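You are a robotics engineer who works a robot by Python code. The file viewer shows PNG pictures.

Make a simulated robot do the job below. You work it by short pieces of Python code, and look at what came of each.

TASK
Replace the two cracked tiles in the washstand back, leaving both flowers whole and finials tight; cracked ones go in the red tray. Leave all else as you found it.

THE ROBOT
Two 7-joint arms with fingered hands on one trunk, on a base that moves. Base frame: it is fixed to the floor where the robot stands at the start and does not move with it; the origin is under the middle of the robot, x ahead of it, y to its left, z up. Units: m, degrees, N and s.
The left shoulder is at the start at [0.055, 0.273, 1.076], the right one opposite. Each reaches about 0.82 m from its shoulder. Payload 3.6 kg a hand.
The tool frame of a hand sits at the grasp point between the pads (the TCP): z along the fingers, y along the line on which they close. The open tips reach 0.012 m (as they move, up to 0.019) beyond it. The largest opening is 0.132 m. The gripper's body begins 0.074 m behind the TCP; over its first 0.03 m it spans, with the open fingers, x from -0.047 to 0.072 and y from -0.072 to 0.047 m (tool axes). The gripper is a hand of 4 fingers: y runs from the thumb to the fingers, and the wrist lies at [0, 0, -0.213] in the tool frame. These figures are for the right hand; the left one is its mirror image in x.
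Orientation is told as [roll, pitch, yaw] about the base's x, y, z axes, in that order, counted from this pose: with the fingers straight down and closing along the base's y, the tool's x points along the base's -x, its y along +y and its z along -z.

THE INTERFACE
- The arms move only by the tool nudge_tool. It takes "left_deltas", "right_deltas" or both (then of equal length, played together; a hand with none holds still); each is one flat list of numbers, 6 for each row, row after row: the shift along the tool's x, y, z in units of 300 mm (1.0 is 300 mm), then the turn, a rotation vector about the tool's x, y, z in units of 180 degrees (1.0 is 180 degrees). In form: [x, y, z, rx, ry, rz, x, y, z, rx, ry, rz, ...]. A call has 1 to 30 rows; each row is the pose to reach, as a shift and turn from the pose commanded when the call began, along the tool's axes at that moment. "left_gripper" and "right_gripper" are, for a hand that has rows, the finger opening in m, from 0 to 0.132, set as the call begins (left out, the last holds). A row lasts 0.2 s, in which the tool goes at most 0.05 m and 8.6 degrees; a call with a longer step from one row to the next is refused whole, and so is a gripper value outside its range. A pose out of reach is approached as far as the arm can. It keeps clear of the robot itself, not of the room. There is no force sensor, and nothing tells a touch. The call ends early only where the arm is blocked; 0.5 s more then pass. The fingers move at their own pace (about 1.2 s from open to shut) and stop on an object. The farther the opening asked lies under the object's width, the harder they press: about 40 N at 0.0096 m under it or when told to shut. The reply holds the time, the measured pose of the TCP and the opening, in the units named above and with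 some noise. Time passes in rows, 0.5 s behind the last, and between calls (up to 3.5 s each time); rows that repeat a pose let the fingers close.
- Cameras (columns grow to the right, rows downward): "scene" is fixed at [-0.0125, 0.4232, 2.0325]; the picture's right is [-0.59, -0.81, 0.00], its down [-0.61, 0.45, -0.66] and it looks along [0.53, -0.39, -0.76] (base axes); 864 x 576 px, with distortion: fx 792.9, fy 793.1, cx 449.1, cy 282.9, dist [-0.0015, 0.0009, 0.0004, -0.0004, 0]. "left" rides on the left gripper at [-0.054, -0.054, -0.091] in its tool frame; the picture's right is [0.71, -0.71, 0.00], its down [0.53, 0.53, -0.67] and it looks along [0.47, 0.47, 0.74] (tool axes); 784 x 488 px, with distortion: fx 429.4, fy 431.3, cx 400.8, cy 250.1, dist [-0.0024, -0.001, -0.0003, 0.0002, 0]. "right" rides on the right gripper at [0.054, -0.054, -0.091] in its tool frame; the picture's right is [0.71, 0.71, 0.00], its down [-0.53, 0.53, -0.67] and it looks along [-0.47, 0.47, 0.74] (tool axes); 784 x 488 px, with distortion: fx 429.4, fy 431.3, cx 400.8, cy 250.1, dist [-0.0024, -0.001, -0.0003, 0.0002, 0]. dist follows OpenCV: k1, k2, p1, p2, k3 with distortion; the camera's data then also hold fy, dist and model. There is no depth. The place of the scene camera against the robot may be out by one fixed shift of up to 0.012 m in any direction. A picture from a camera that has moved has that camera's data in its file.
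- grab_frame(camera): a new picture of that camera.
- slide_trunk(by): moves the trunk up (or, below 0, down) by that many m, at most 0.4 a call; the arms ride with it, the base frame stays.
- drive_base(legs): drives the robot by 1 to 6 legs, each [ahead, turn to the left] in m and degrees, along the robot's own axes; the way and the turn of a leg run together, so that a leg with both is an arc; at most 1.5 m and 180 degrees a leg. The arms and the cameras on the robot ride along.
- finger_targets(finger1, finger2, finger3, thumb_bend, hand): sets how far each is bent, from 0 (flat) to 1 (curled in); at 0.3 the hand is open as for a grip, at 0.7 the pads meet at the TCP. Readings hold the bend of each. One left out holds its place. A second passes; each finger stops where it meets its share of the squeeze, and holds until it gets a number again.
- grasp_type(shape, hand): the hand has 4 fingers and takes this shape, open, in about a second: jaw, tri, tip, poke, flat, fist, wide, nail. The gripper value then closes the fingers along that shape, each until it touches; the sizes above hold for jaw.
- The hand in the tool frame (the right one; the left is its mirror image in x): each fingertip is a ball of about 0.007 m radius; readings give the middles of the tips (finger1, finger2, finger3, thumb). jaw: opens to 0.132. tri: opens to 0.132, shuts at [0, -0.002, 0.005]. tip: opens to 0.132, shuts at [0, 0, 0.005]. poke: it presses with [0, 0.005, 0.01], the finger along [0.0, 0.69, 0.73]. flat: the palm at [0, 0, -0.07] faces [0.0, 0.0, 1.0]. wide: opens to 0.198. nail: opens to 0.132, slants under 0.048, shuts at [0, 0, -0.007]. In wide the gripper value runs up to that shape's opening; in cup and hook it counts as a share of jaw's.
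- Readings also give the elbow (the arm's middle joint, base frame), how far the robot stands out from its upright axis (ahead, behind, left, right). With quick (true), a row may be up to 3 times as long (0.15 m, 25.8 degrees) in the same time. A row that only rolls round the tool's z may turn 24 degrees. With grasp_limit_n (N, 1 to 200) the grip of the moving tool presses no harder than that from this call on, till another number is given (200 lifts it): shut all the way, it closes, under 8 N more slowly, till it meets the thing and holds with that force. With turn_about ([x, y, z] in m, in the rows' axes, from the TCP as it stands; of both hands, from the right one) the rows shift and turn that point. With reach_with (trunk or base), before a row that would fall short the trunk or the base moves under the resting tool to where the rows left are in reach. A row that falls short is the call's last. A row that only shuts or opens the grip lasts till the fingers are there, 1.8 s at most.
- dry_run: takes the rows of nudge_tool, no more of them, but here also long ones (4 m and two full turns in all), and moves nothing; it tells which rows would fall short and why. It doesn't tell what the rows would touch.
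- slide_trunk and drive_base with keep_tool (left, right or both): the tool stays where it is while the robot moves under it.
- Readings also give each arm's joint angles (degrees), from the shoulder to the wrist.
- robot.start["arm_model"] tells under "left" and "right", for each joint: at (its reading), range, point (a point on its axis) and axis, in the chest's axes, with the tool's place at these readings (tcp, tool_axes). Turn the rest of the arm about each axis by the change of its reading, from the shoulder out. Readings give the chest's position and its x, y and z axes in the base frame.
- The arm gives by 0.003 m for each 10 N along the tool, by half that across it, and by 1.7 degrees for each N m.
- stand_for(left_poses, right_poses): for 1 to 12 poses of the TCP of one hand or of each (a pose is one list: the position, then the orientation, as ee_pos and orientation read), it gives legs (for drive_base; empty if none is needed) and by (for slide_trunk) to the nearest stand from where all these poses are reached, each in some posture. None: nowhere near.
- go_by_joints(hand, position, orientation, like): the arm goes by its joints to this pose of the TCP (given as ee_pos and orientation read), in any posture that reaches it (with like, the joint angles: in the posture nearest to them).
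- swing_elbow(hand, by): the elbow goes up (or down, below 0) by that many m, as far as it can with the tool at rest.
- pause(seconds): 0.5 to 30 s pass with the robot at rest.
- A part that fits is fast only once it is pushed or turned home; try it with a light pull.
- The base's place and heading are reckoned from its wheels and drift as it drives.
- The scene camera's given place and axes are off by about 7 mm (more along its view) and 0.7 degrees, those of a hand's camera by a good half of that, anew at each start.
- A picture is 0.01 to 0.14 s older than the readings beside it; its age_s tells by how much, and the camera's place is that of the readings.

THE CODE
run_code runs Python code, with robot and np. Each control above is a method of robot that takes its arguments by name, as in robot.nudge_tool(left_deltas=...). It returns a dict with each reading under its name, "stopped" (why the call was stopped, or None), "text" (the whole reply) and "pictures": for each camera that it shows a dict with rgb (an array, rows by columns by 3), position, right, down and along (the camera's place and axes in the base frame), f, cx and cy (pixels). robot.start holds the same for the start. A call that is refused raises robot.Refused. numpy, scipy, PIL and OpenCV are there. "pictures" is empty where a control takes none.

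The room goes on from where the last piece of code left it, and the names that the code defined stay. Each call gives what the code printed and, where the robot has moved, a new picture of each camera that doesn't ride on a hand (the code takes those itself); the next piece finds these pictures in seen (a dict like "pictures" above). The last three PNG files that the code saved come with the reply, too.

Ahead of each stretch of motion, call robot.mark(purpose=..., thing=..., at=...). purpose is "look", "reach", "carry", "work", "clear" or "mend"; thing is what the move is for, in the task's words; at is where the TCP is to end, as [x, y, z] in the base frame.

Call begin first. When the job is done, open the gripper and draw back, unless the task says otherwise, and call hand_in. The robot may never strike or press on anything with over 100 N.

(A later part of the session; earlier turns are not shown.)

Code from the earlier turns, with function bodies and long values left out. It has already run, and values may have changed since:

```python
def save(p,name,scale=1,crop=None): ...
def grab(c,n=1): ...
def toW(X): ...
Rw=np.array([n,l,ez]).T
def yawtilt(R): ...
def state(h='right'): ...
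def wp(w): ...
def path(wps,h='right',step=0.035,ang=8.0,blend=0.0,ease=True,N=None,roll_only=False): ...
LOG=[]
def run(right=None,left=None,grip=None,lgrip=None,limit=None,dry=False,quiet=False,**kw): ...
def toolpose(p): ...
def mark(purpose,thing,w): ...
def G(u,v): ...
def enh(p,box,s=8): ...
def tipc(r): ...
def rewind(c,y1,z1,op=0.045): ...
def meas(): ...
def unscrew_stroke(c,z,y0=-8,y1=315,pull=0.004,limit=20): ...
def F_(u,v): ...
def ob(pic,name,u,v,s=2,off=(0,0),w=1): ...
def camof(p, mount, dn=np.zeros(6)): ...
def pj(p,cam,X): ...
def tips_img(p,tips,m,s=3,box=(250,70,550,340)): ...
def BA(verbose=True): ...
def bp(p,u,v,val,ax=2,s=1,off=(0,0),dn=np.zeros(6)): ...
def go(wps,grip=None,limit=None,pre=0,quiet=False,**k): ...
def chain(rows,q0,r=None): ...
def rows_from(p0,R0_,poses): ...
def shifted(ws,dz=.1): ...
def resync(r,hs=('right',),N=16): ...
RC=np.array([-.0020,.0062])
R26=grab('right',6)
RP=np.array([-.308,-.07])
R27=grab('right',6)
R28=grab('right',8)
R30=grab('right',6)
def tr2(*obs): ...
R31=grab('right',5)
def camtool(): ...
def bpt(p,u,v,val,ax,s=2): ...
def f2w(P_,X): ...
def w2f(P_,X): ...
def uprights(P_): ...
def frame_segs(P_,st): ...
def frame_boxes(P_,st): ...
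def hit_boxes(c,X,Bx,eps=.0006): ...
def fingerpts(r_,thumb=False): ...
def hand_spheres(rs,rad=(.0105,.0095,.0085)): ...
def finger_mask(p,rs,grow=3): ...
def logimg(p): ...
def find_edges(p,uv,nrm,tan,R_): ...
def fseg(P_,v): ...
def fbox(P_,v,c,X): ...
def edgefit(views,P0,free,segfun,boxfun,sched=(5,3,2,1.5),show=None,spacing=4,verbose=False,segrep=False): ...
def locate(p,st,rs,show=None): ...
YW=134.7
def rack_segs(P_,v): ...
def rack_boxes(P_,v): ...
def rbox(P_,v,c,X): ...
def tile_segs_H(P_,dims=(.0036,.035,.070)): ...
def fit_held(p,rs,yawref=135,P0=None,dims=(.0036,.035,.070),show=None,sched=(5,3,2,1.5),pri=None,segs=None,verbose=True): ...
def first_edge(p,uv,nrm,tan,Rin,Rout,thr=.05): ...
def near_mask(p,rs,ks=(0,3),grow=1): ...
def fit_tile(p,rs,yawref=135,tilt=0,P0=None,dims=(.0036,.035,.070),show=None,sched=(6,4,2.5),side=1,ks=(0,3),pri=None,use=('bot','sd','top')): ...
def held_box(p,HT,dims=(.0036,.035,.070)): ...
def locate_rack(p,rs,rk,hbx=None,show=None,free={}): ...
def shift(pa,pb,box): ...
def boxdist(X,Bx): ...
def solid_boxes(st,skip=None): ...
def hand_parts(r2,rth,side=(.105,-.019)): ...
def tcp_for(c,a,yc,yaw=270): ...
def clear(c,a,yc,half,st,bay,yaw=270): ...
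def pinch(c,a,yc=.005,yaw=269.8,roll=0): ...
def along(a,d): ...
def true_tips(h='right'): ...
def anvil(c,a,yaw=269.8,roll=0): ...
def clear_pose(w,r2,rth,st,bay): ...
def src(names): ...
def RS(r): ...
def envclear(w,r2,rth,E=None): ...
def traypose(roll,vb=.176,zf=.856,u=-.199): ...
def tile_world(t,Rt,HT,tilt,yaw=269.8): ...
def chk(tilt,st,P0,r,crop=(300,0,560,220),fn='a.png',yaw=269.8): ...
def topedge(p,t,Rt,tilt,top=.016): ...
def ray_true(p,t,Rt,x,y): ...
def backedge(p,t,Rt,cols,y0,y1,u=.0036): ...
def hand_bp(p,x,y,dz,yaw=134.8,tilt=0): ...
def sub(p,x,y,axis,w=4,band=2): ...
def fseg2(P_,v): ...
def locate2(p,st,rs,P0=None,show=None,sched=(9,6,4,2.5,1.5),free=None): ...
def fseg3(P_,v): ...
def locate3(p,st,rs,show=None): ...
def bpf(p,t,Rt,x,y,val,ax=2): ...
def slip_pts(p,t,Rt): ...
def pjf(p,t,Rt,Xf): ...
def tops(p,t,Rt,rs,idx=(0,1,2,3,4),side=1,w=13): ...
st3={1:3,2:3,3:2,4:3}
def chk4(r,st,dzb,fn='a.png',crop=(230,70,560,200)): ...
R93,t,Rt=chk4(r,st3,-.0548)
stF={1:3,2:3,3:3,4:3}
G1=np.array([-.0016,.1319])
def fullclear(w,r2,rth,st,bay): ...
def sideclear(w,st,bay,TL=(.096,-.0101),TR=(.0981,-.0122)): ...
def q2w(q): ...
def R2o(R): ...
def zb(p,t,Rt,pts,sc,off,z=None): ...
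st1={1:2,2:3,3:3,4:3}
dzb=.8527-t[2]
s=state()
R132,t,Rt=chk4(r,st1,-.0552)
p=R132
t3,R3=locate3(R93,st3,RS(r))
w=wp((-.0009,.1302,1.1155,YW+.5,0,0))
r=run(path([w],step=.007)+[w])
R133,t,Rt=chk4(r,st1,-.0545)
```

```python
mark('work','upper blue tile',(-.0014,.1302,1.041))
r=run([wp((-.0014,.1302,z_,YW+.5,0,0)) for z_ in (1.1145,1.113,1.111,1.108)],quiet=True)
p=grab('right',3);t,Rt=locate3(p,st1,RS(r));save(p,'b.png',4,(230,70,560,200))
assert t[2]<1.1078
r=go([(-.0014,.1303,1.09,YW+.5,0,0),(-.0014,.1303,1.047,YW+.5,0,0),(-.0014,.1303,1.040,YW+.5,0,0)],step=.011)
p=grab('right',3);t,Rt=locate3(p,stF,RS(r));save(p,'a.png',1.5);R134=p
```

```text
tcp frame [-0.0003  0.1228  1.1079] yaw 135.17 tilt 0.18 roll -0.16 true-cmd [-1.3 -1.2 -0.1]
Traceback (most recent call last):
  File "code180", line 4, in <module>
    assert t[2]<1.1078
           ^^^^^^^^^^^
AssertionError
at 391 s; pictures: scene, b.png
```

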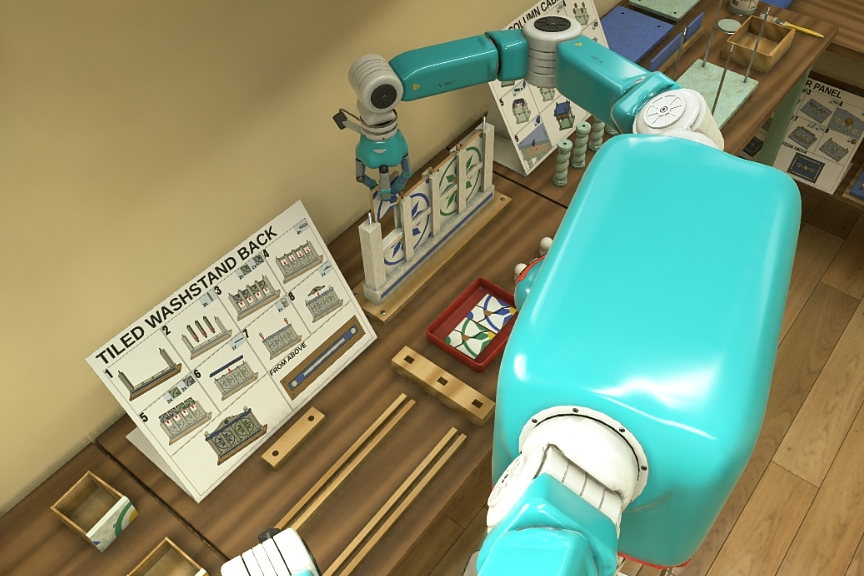

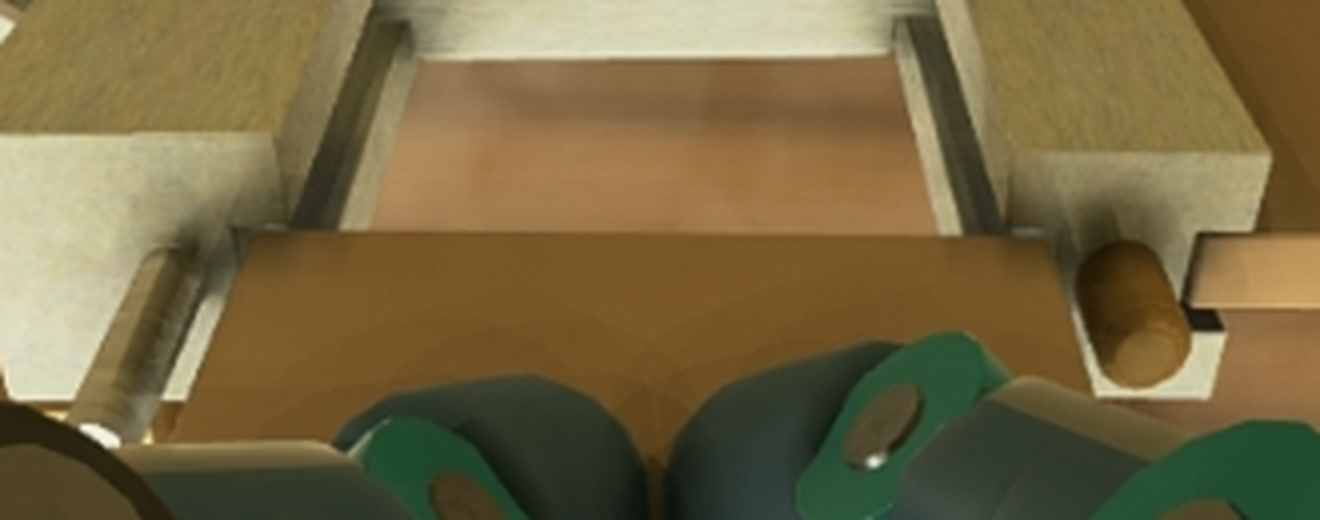

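```python
r=run([wp((-.001,.1307,z_,YW+.5,0,0)) for z_ in (1.105,1.102)],quiet=True)
p=grab('right',3);t,Rt=locate3(p,st1,RS(r));save(p,'b.png',4,(230,70,560,200))
assert t[2]<1.1028
r=go([(-.0012,.1307,1.047,YW+.5,0,0),(-.0012,.1307,1.040,YW+.5,0,0)],step=.011)
p=grab('right',3);t,Rt=locate3(p,stF,RS(r));save(p,'a.png',1.5);R134=p
```

```text
tcp frame [0.0003 0.1239 1.1005] yaw 135.20 tilt 0.18 roll -0.18 true-cmd [-1.1 -0.6 -1.5]
t=393.9 cmd [ -0.0012   0.1307   1.04   135.2     -0.       0.    ] 
   err mm [-1.2  -0.29 -0.89] deg [-0.11  0.07 -0.18] open 0.012 q [57.1, 52.5, -60.5, 89.5, -104.8, 85.6, 15.2]
   tips [[0.0101, 0.0002, 0.0053], [0.0004, 0.0127, 0.0038], [-0.0107, -0.0001, 0.0048], [0.0004, -0.0096, 0.0041]] [0.68, 0.68, 0.68, 0.67]
tcp frame [0.     0.1237 1.0392] yaw 135.13 tilt 0.19 roll -0.24 true-cmd [-1.1 -0.8 -0.8]
at 394 s; pictures: scene, b.png, a.png
```

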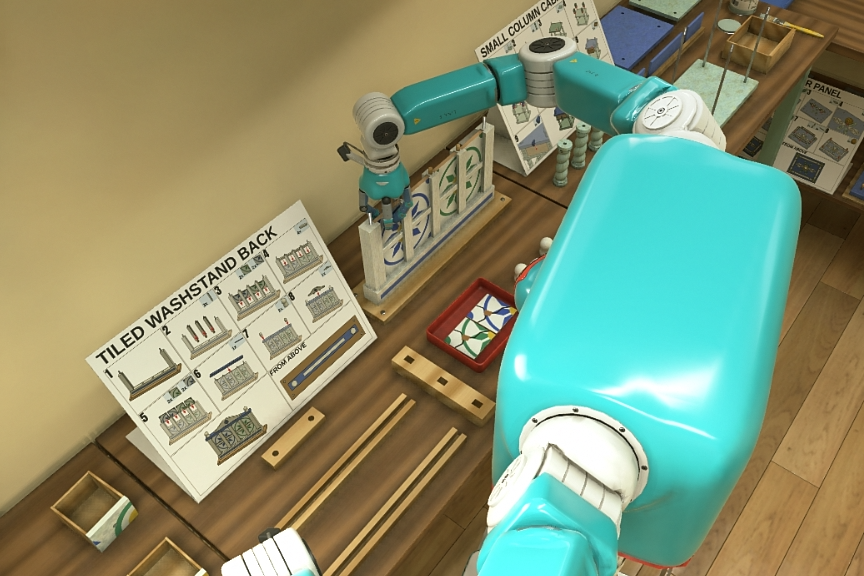

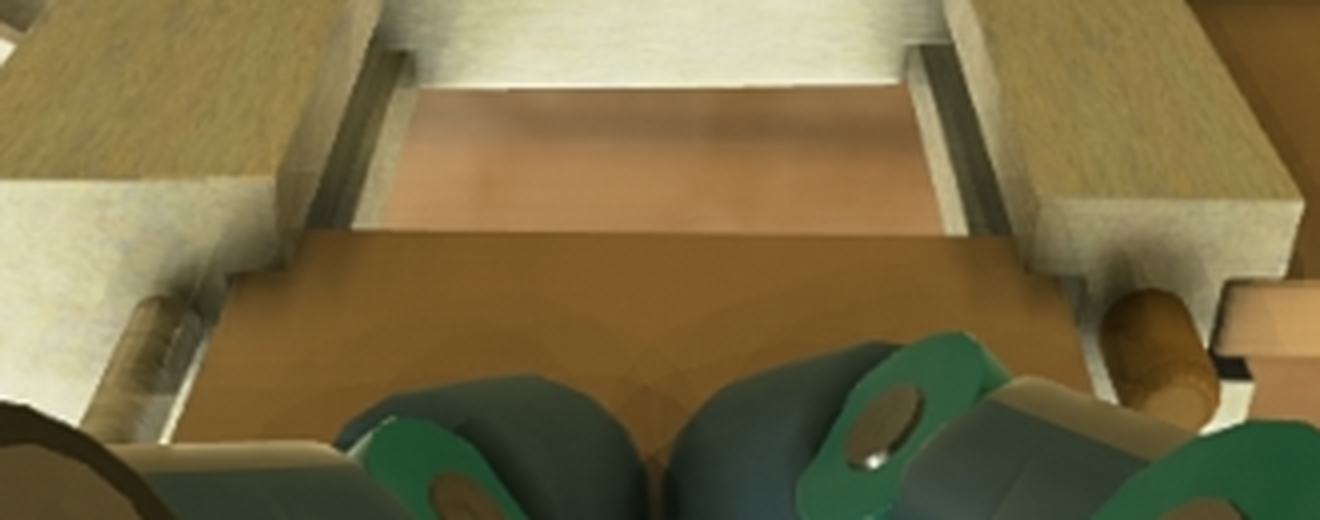

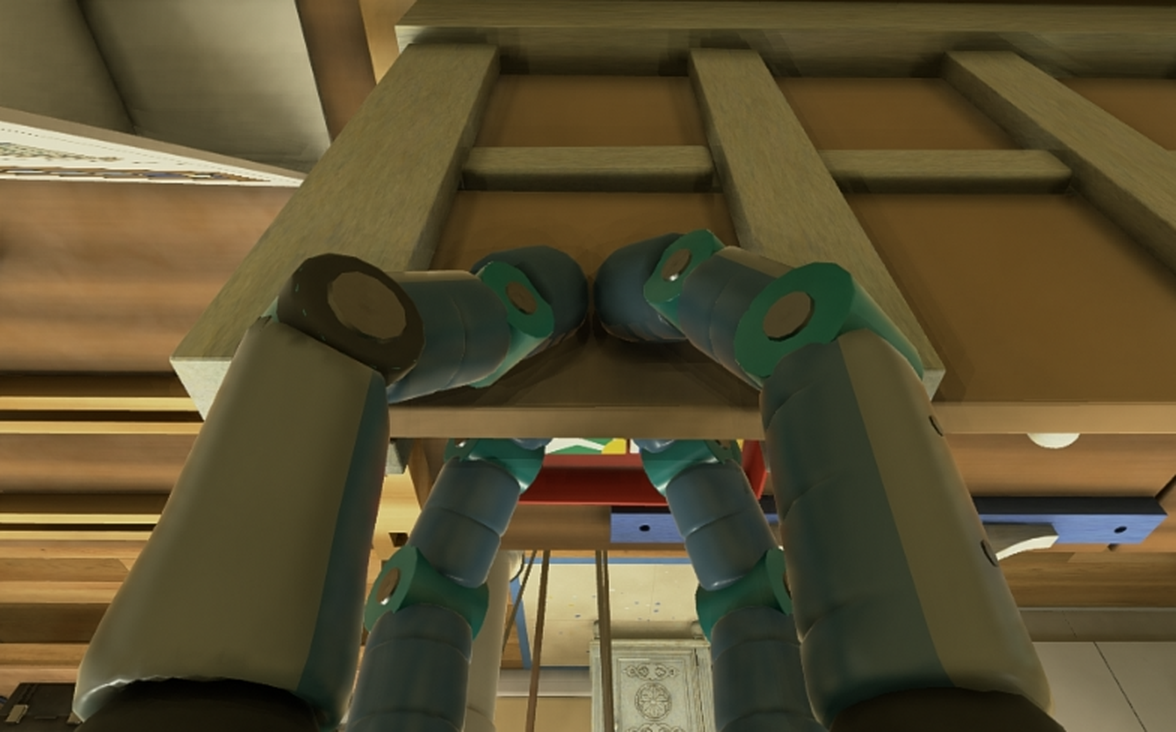

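```python
mark('clear','upper blue tile',(-.002,.006,1.15))
r=run([state()],grip=.036,quiet=True)
r=go([(-.0015,.1307,1.115,YW+.3,0,0),(-.012,.0062,1.155,YW,0,0)],blend=.035,step=.03)
r=run([state()],grip=.074,quiet=True) if False else r
p=grab('right',4);save(p,'a.png',2.2,(0,0,784,260));R135=p
t,Rt=locate3(p,stF,RS(r));_=tops(p,t,Rt,RS(r))
ps=grab('scene',4);save(ps,'b.png',5,(340,100,540,330))
```

```text
t=397.0 cmd [ -0.012    0.0062   1.155  134.7     -0.       0.    ] 
   err mm [-0.7  -0.22 -0.26] deg [ 0.1   0.19 -0.01] open 0.0375 q [56.4, 76.2, -50.8, 100.3, -90.9, 92.0, 5.5]
   tips [[0.0247, -0.0001, 0.005], [-0.0001, 0.0245, 0.0049], [-0.0236, 0.0006, 0.0049], [0.0002, -0.0245, 0.005]] [0.59, 0.59, 0.59, 0.59]
tcp frame [-0.0101 -0.0008  1.1549] yaw 134.81 tilt 0.14 roll -0.06 true-cmd [-0.7 -0.8 -0.1]
tops (du mm, n, dv of edges): {1: (0.1, 7, {'a': -0.3, 'b': -0.4}), 2: (0.3, 7, {'a': 0.2, 'b': 0.2}), 3: (0.1, 7, {'a': -0.2, 'b': -0.4})}
at 397 s; pictures: scene, a.png, b.png
```

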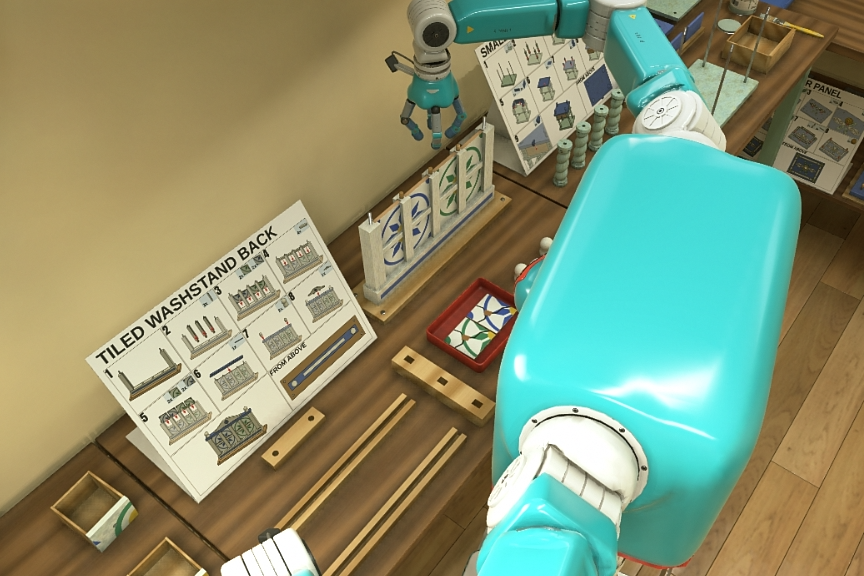

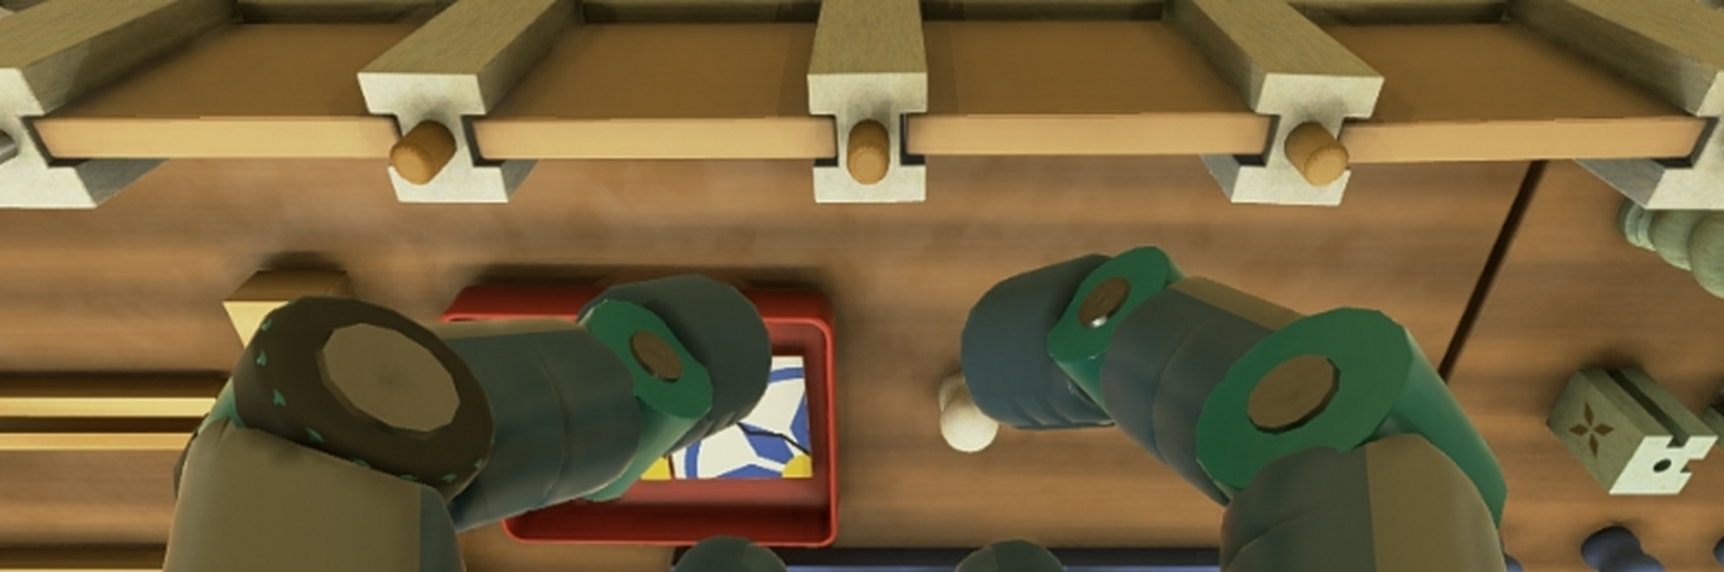

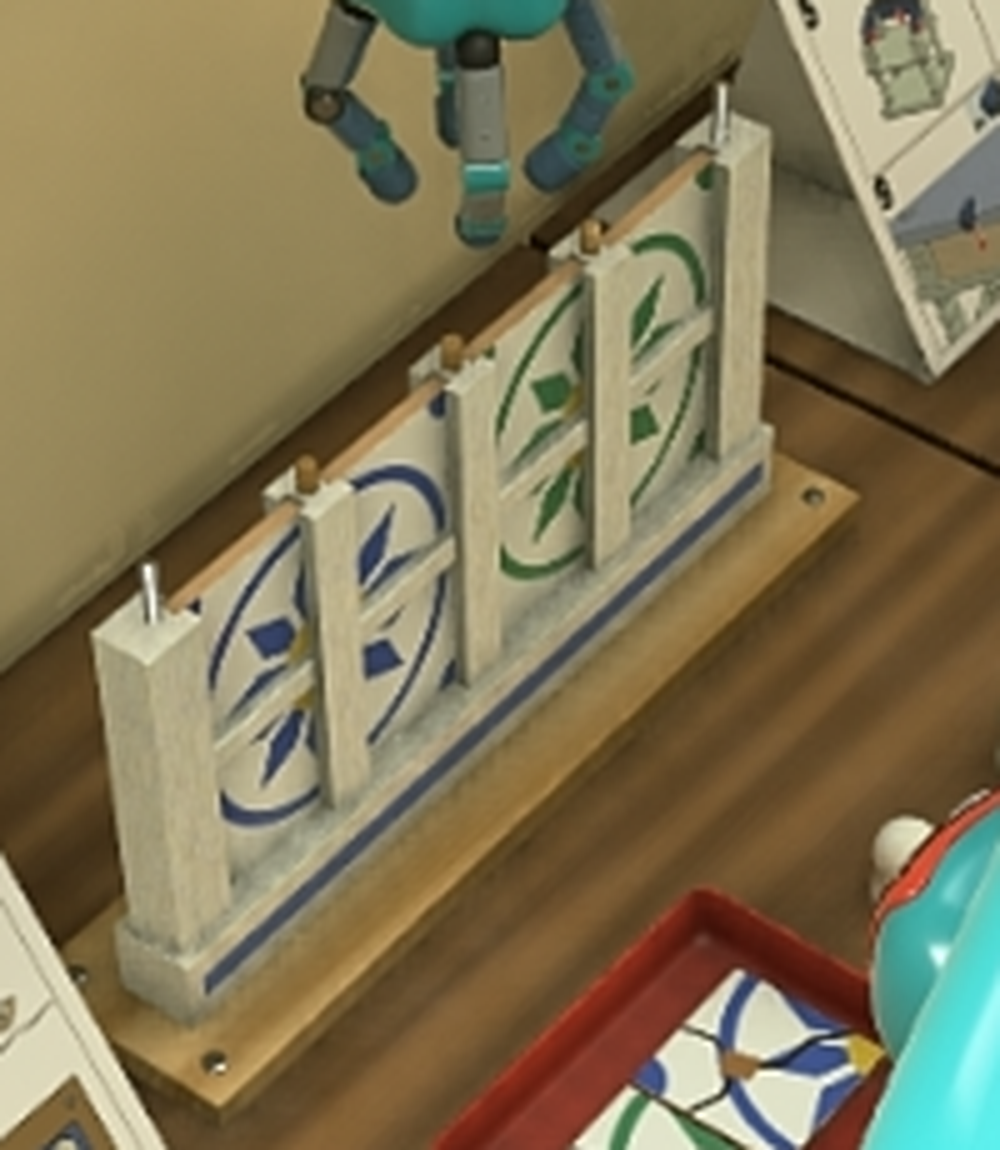

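```python
im=np.vstack([np.hstack([R26['rgb'],R28['rgb']]),np.hstack([R30['rgb'],R31['rgb']])]);save(dict(rgb=im),'a.png',1.1)
for p_ in (R26,R27,R28,R30,R31):
    t_,R_=toolpose(p_);y_,ln=yawtilt(Rw.T@R_);print(toW(t_).round(4),round(y_,2),ln.round(2))
for r_ in LOG:
    if 134<r_['time_s']<156: print(r_['time_s'],toW(r_['right_ee_pos']).round(4),r_['right_opening'],r_['right_fingertips'],r_['right_joint angles'])
```

```text
[-0.0022  0.0048  1.0712] 135.15 [ 0.   -0.17]
[-0.0032  0.0054  1.0819] 134.98 [-0.   -0.12]
[-0.0028  0.0055  1.1064] 134.99 [ 0.12 -0.03]
[-0.3084 -0.0706  0.8635] 134.97 [-0.   -0.09]
[-0.3073 -0.0715  0.8625] 134.97 [ 0.05 -0.08]
134.9 [-0.1886 -0.1244  0.8814] 0.0448 [[0.029, 0.0006, 0.0061], [-0.0007, 0.0297, 0.0054], [-0.0291, 0.0008, 0.006], [-0.0001, -0.0288, 0.0048]] [38.7, 102.6, -83.1, 124.2, -106.2, 44.9, 7.9]
136.7 [-0.1905 -0.1251  0.9826] 0.0448 [[0.029, 0.0006, 0.0061], [-0.0007, 0.0297, 0.0054], [-0.0291, 0.0008, 0.006], [-0.0001, -0.0288, 0.0048]] [15.8, 101.2, -57.5, 123.5, -105.3, 48.7, 6.2]
139.3 [-0.0029  0.0075  1.1493] 0.0743 [[0.0444, 0.0005, 0.0049], [0.0002, 0.0439, 0.0055], [-0.0437, 0.0005, 0.0046], [0.0005, -0.0437, 0.0046]] [53.7, 72.8, -44.9, 97.3, -93.6, 96.1, 3.7]
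141.0 [-0.0032  0.0051  1.0728] 0.0743 [[0.0444, 0.0005, 0.0049], [0.0002, 0.0439, 0.0055], [-0.0437, 0.0005, 0.0046], [0.0005, -0.0437, 0.0046]] [47.3, 69.6, -48.1, 95.5, -99.5, 88.0, 2.5]
143.2 [-0.0014  0.0059  1.0724] 0.0475 [[0.0289, 0.0002, 0.0038], [0.0001, 0.029, 0.0043], [-0.028, 0.0001, 0.0039], [-0.0009, -0.0281, 0.0046]] [47.4, 69.5, -48.2, 95.6, -99.6, 88.1, 2.7]
144.7 [-0.0017  0.0061  1.0841] 0.0475 [[0.0289, 0.0002, 0.0038], [0.0001, 0.029, 0.0043], [-0.028, 0.0001, 0.0039], [-0.0009, -0.0281, 0.0046]] [48.3, 70.0, -47.8, 96.0, -98.8, 89.2, 3.1]
146.6 [-0.0015  0.0061  1.1083] 0.0475 [[0.0289, 0.0002, 0.0038], [0.0001, 0.029, 0.0043], [-0.028, 0.0001, 0.0039], [-0.0009, -0.0281, 0.0046]] [50.2, 71.2, -46.6, 96.9, -96.8, 91.7, 3.4]
151.2 [-0.309  -0.0704  0.8761] 0.0475 [[0.0278, -0.0003, 0.0039], [0.0001, 0.029, 0.0043], [-0.028, 0.0001, 0.0039], [-0.0009, -0.0281, 0.0046]] [-2.1, 81.7, -60.5, 128.5, -145.3, 53.2, 32.0]
152.3 [-0.3075 -0.0696  0.865 ] 0.0476 [[0.0278, -0.0003, 0.0039], [0.0001, 0.029, 0.0043], [-0.028, 0.0001, 0.0039], [-0.0009, -0.0281, 0.0046]] [-2.1, 80.0, -60.8, 126.2, -145.8, 52.8, 31.3]
153.4 [-0.3069 -0.0707  0.8638] 0.0721 [[0.0423, 0.0, 0.0047], [0.0001, 0.0417, 0.0051], [-0.0417, 0.0, 0.0052], [-0.0003, -0.0431, 0.0041]] [-2.1, 79.8, -60.9, 125.9, -145.9, 52.6, 31.2]
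154.6 [-0.3077 -0.0709  0.9346] 0.0715 [[0.0423, 0.0, 0.0047], [0.0001, 0.0429, 0.0055], [-0.0429, -0.0002, 0.0056], [-0.0003, -0.0415, 0.0048]] [-2.2, 91.7, -56.5, 138.6, -140.2, 54.0, 34.0]
at 397 s; pictures: a.png
```

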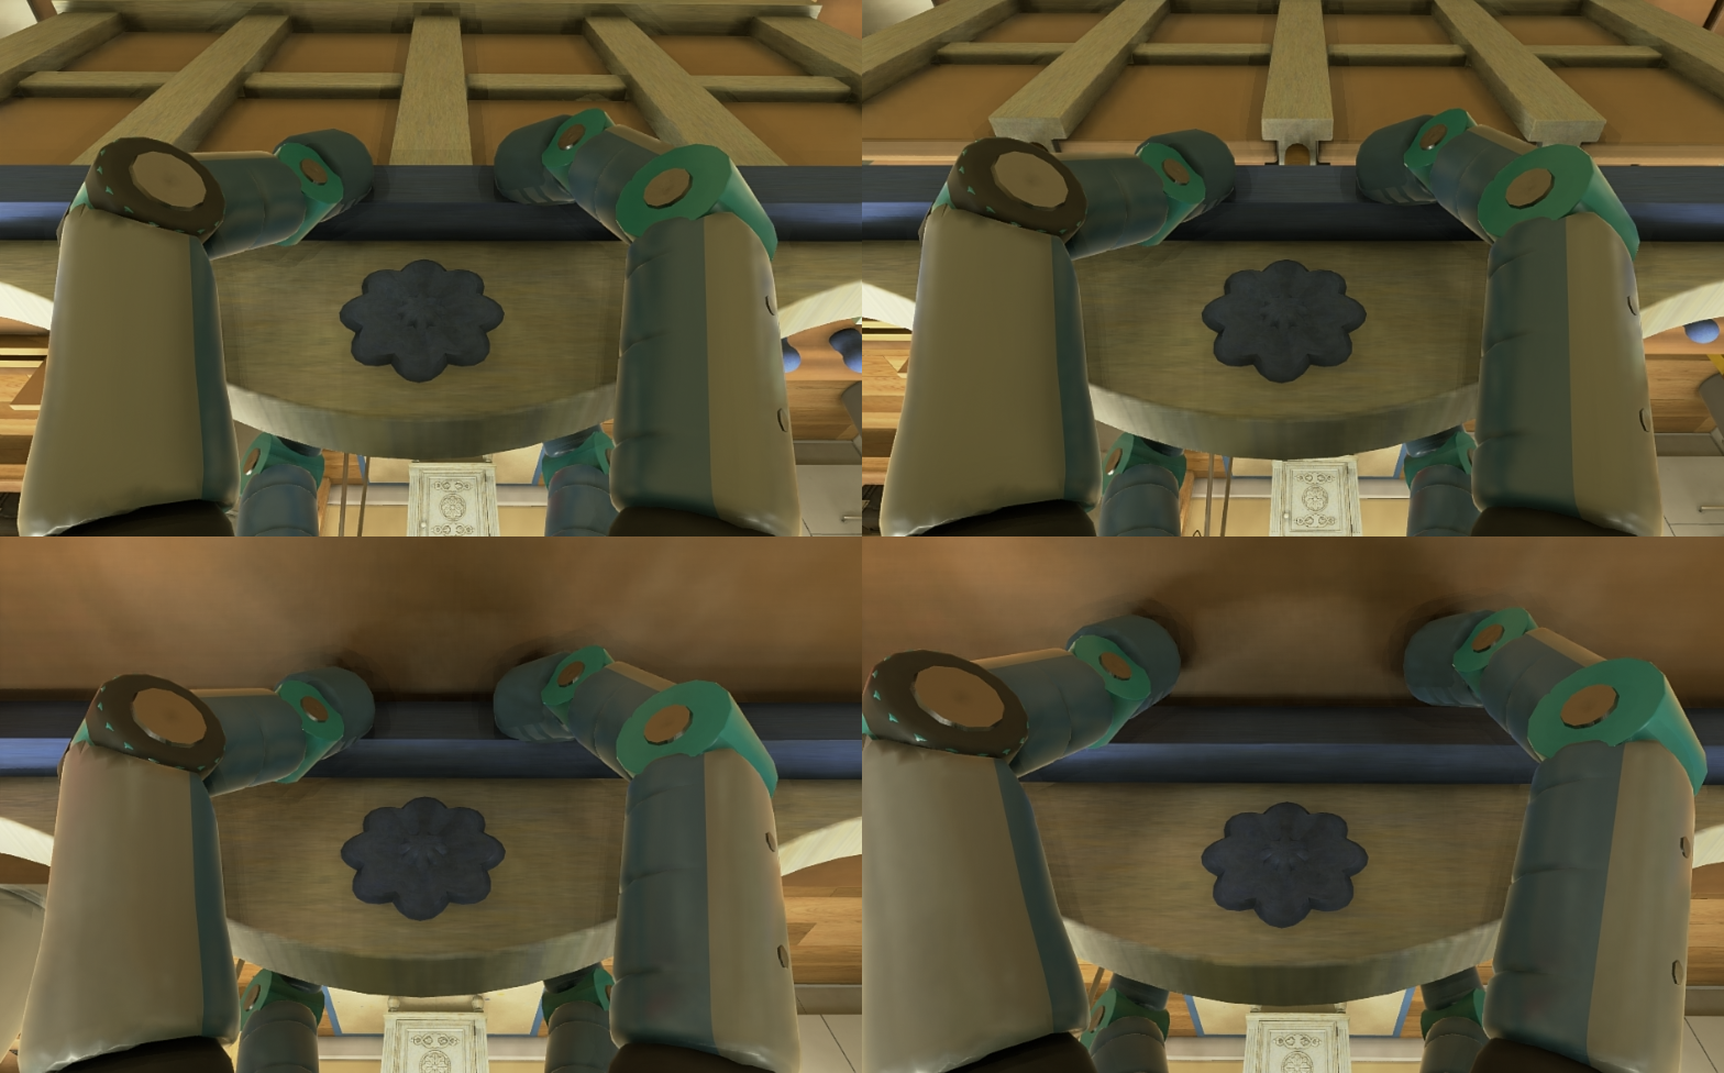

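```python
print(RP,RC)
mark('reach','top rail',(*RP,.8635))
r=go([(-.15,-.05,1.11,YW,0,0),(-.24,-.07,.985,YW,0,0),(RP[0],RP[1],.948,134.8,0,0),(RP[0],RP[1],.895,134.8,0,0)],blend=[.06,.03,.015],step=.033,grip=.073)
print(toW(r['right_elbow']))
p=grab('right',3);save(p,'a.png',1.5);R136=p
```

```text
[-0.308 -0.07 ] [-0.002   0.0062]
t=401.0 cmd [ -0.308  -0.07    0.895 134.8    -0.      0.   ] 
   err mm [-0.25 -0.56 -2.95] deg [-0.04  0.18 -0.23] open 0.0722 q [3.0, 84.9, -65.8, 131.0, -145.4, 52.5, 35.5]
   tips [[0.0428, -0.0003, 0.005], [0.0003, 0.0422, 0.0046], [-0.0431, 0.0, 0.0053], [-0.0005, -0.0431, 0.0047]] [0.48, 0.48, 0.48, 0.48]
[-0.3606 -0.2781  1.3046]
at 401 s; pictures: scene, a.png
```

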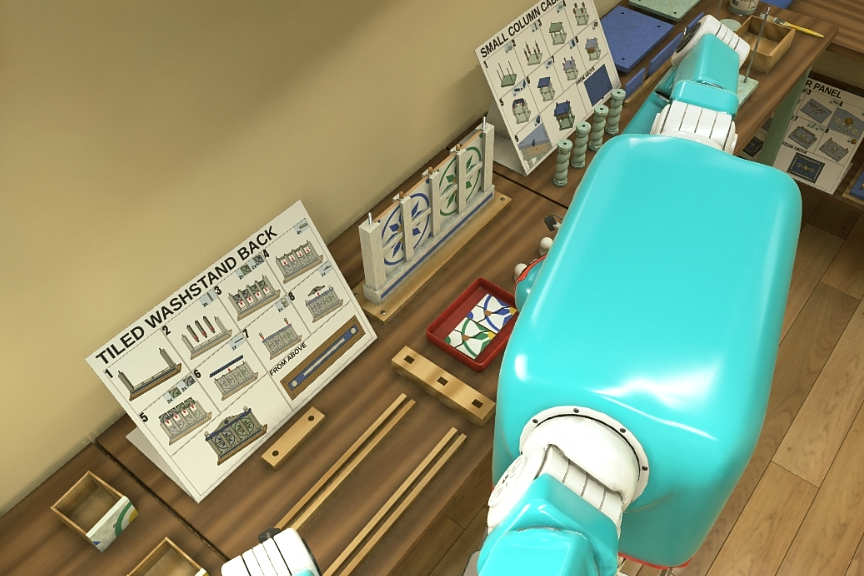

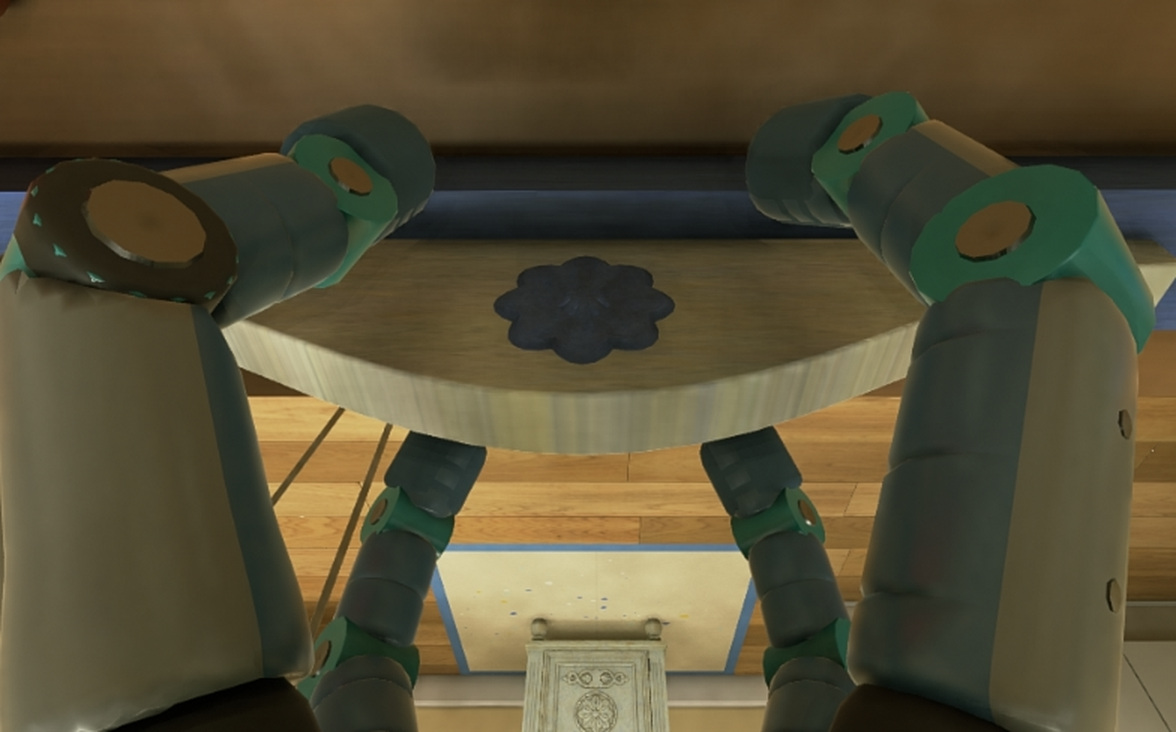

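```python
r=go([(RP[0],RP[1],.872,134.8,0,0),(RP[0],RP[1],.8646,134.8,0,0)],step=.012,grip=.066,quiet=True)
r=run([state()],grip=0,limit=35)
p=grab('right',3);R137=p
mark('carry','top rail',(*RC,1.073))
r=go([(RP[0],RP[1],.885,134.8,0,0)],step=.008)
p=grab('right',4);R138=p
save(dict(rgb=np.vstack([R28['rgb'][100:440],p['rgb'][100:440]])),'a.png',2)
```

```text
t=403.5 cmd [ -0.308   -0.07     0.8646 134.8     -0.       0.    ] 
   err mm [ 0.01 -0.64 -1.47] deg [-0.08  0.12 -0.19] open 0.0466 q [3.9, 80.6, -68.7, 125.5, -147.6, 50.8, 35.3]
   tips [[0.0283, -0.0004, 0.0052], [0.0, 0.0289, 0.004], [-0.0286, -0.0003, 0.0048], [0.0, -0.0279, 0.0038]] [0.57, 0.57, 0.57, 0.56]
t=404.6 cmd [ -0.308  -0.07    0.885 134.8    -0.      0.   ] 
   err mm [-0.2  -1.52 -0.25] deg [-0.06  0.18 -0.06] open 0.0465 q [4.0, 83.7, -67.7, 129.5, -146.3, 51.8, 36.0]
   tips [[0.0283, -0.0004, 0.0052], [0.0, 0.0289, 0.004], [-0.0286, -0.0003, 0.0048], [0.0, -0.0279, 0.0038]] [0.57, 0.57, 0.57, 0.56]
at 405 s; pictures: scene, a.png
```

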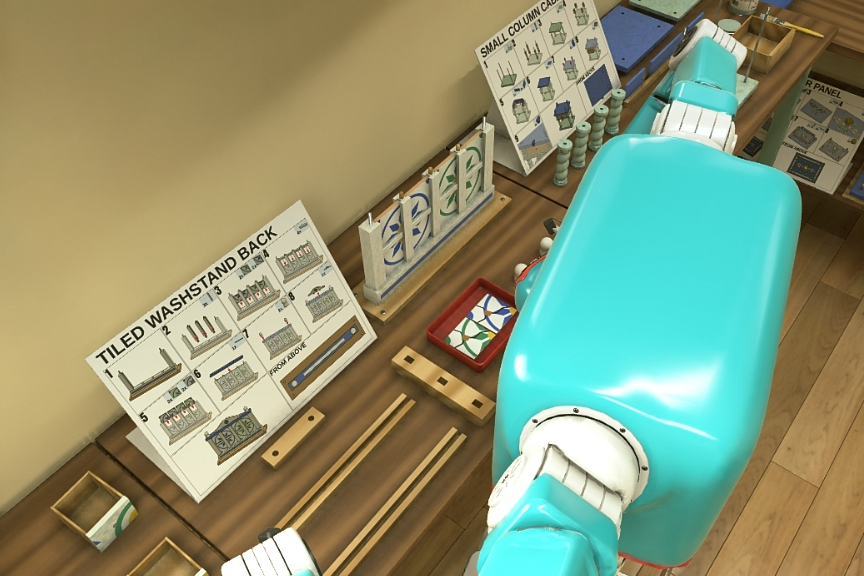

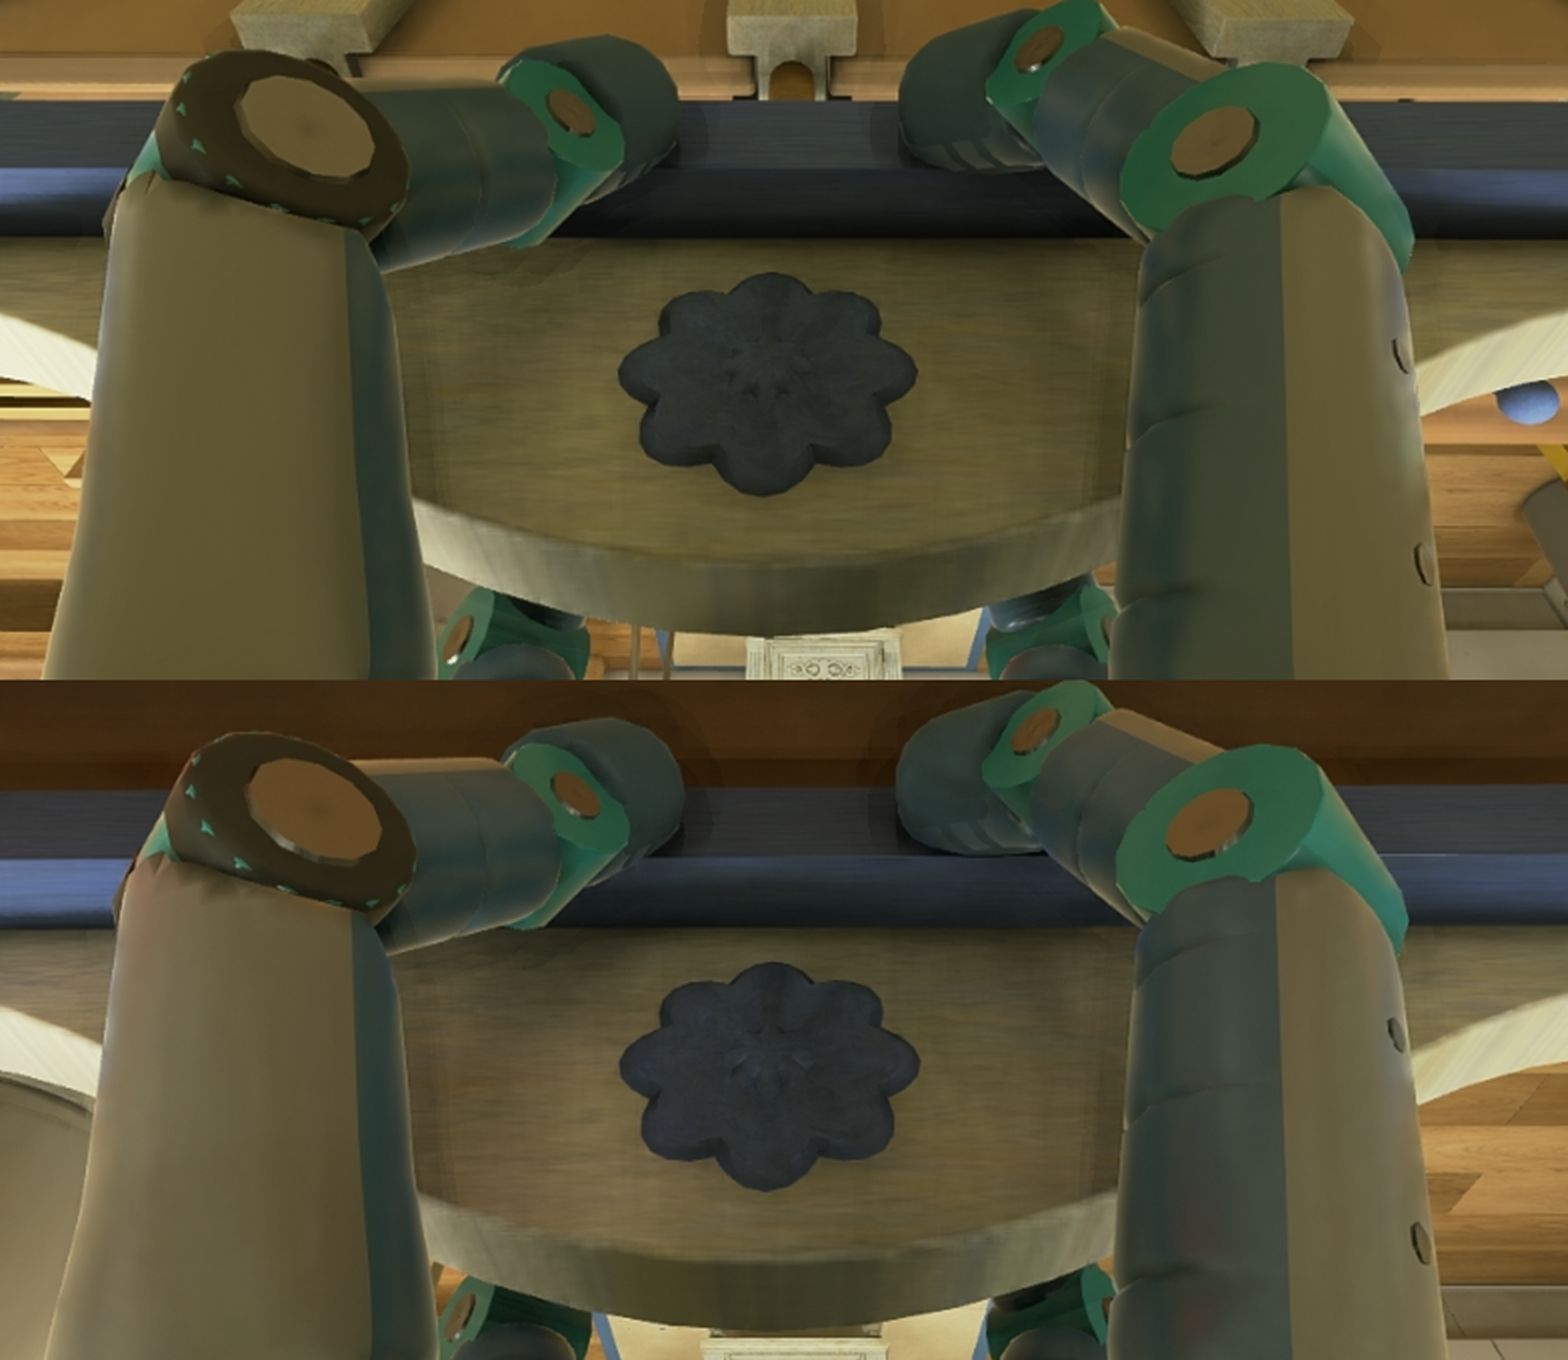

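```python
r=go([(RP[0],RP[1],.935,134.8,0,0),(-.235,-.07,.975,134.8,0,0),(-.15,-.04,1.11,134.8,0,0),(RC[0]-.02,RC[1],1.138,134.8,0,0),(RC[0],RC[1],1.122,134.8,0,0)],blend=[.03,.04,.06,.012],step=.026)
r=run([state()]*2,quiet=True)
print(toW(r['right_elbow']))
p=grab('right',5);R139=p
save(dict(rgb=np.vstack([R28['rgb'][0:440],p['rgb'][0:440]])),'a.png',1.8)
```

```text
t=409.6 cmd [ -0.002    0.0062   1.122  134.8     -0.       0.    ] 
   err mm [-0.68  0.04 -0.75] deg [-0.03  0.18 -0.2 ] open 0.0465 q [53.4, 72.8, -51.1, 96.9, -94.8, 89.7, 3.9]
   tips [[0.0283, -0.0004, 0.0052], [0.0, 0.0289, 0.004], [-0.0286, -0.0003, 0.0048], [0.0, -0.0279, 0.0038]] [0.57, 0.57, 0.57, 0.56]
[-0.2145 -0.1914  1.3414]
at 411 s; pictures: scene, a.png
```

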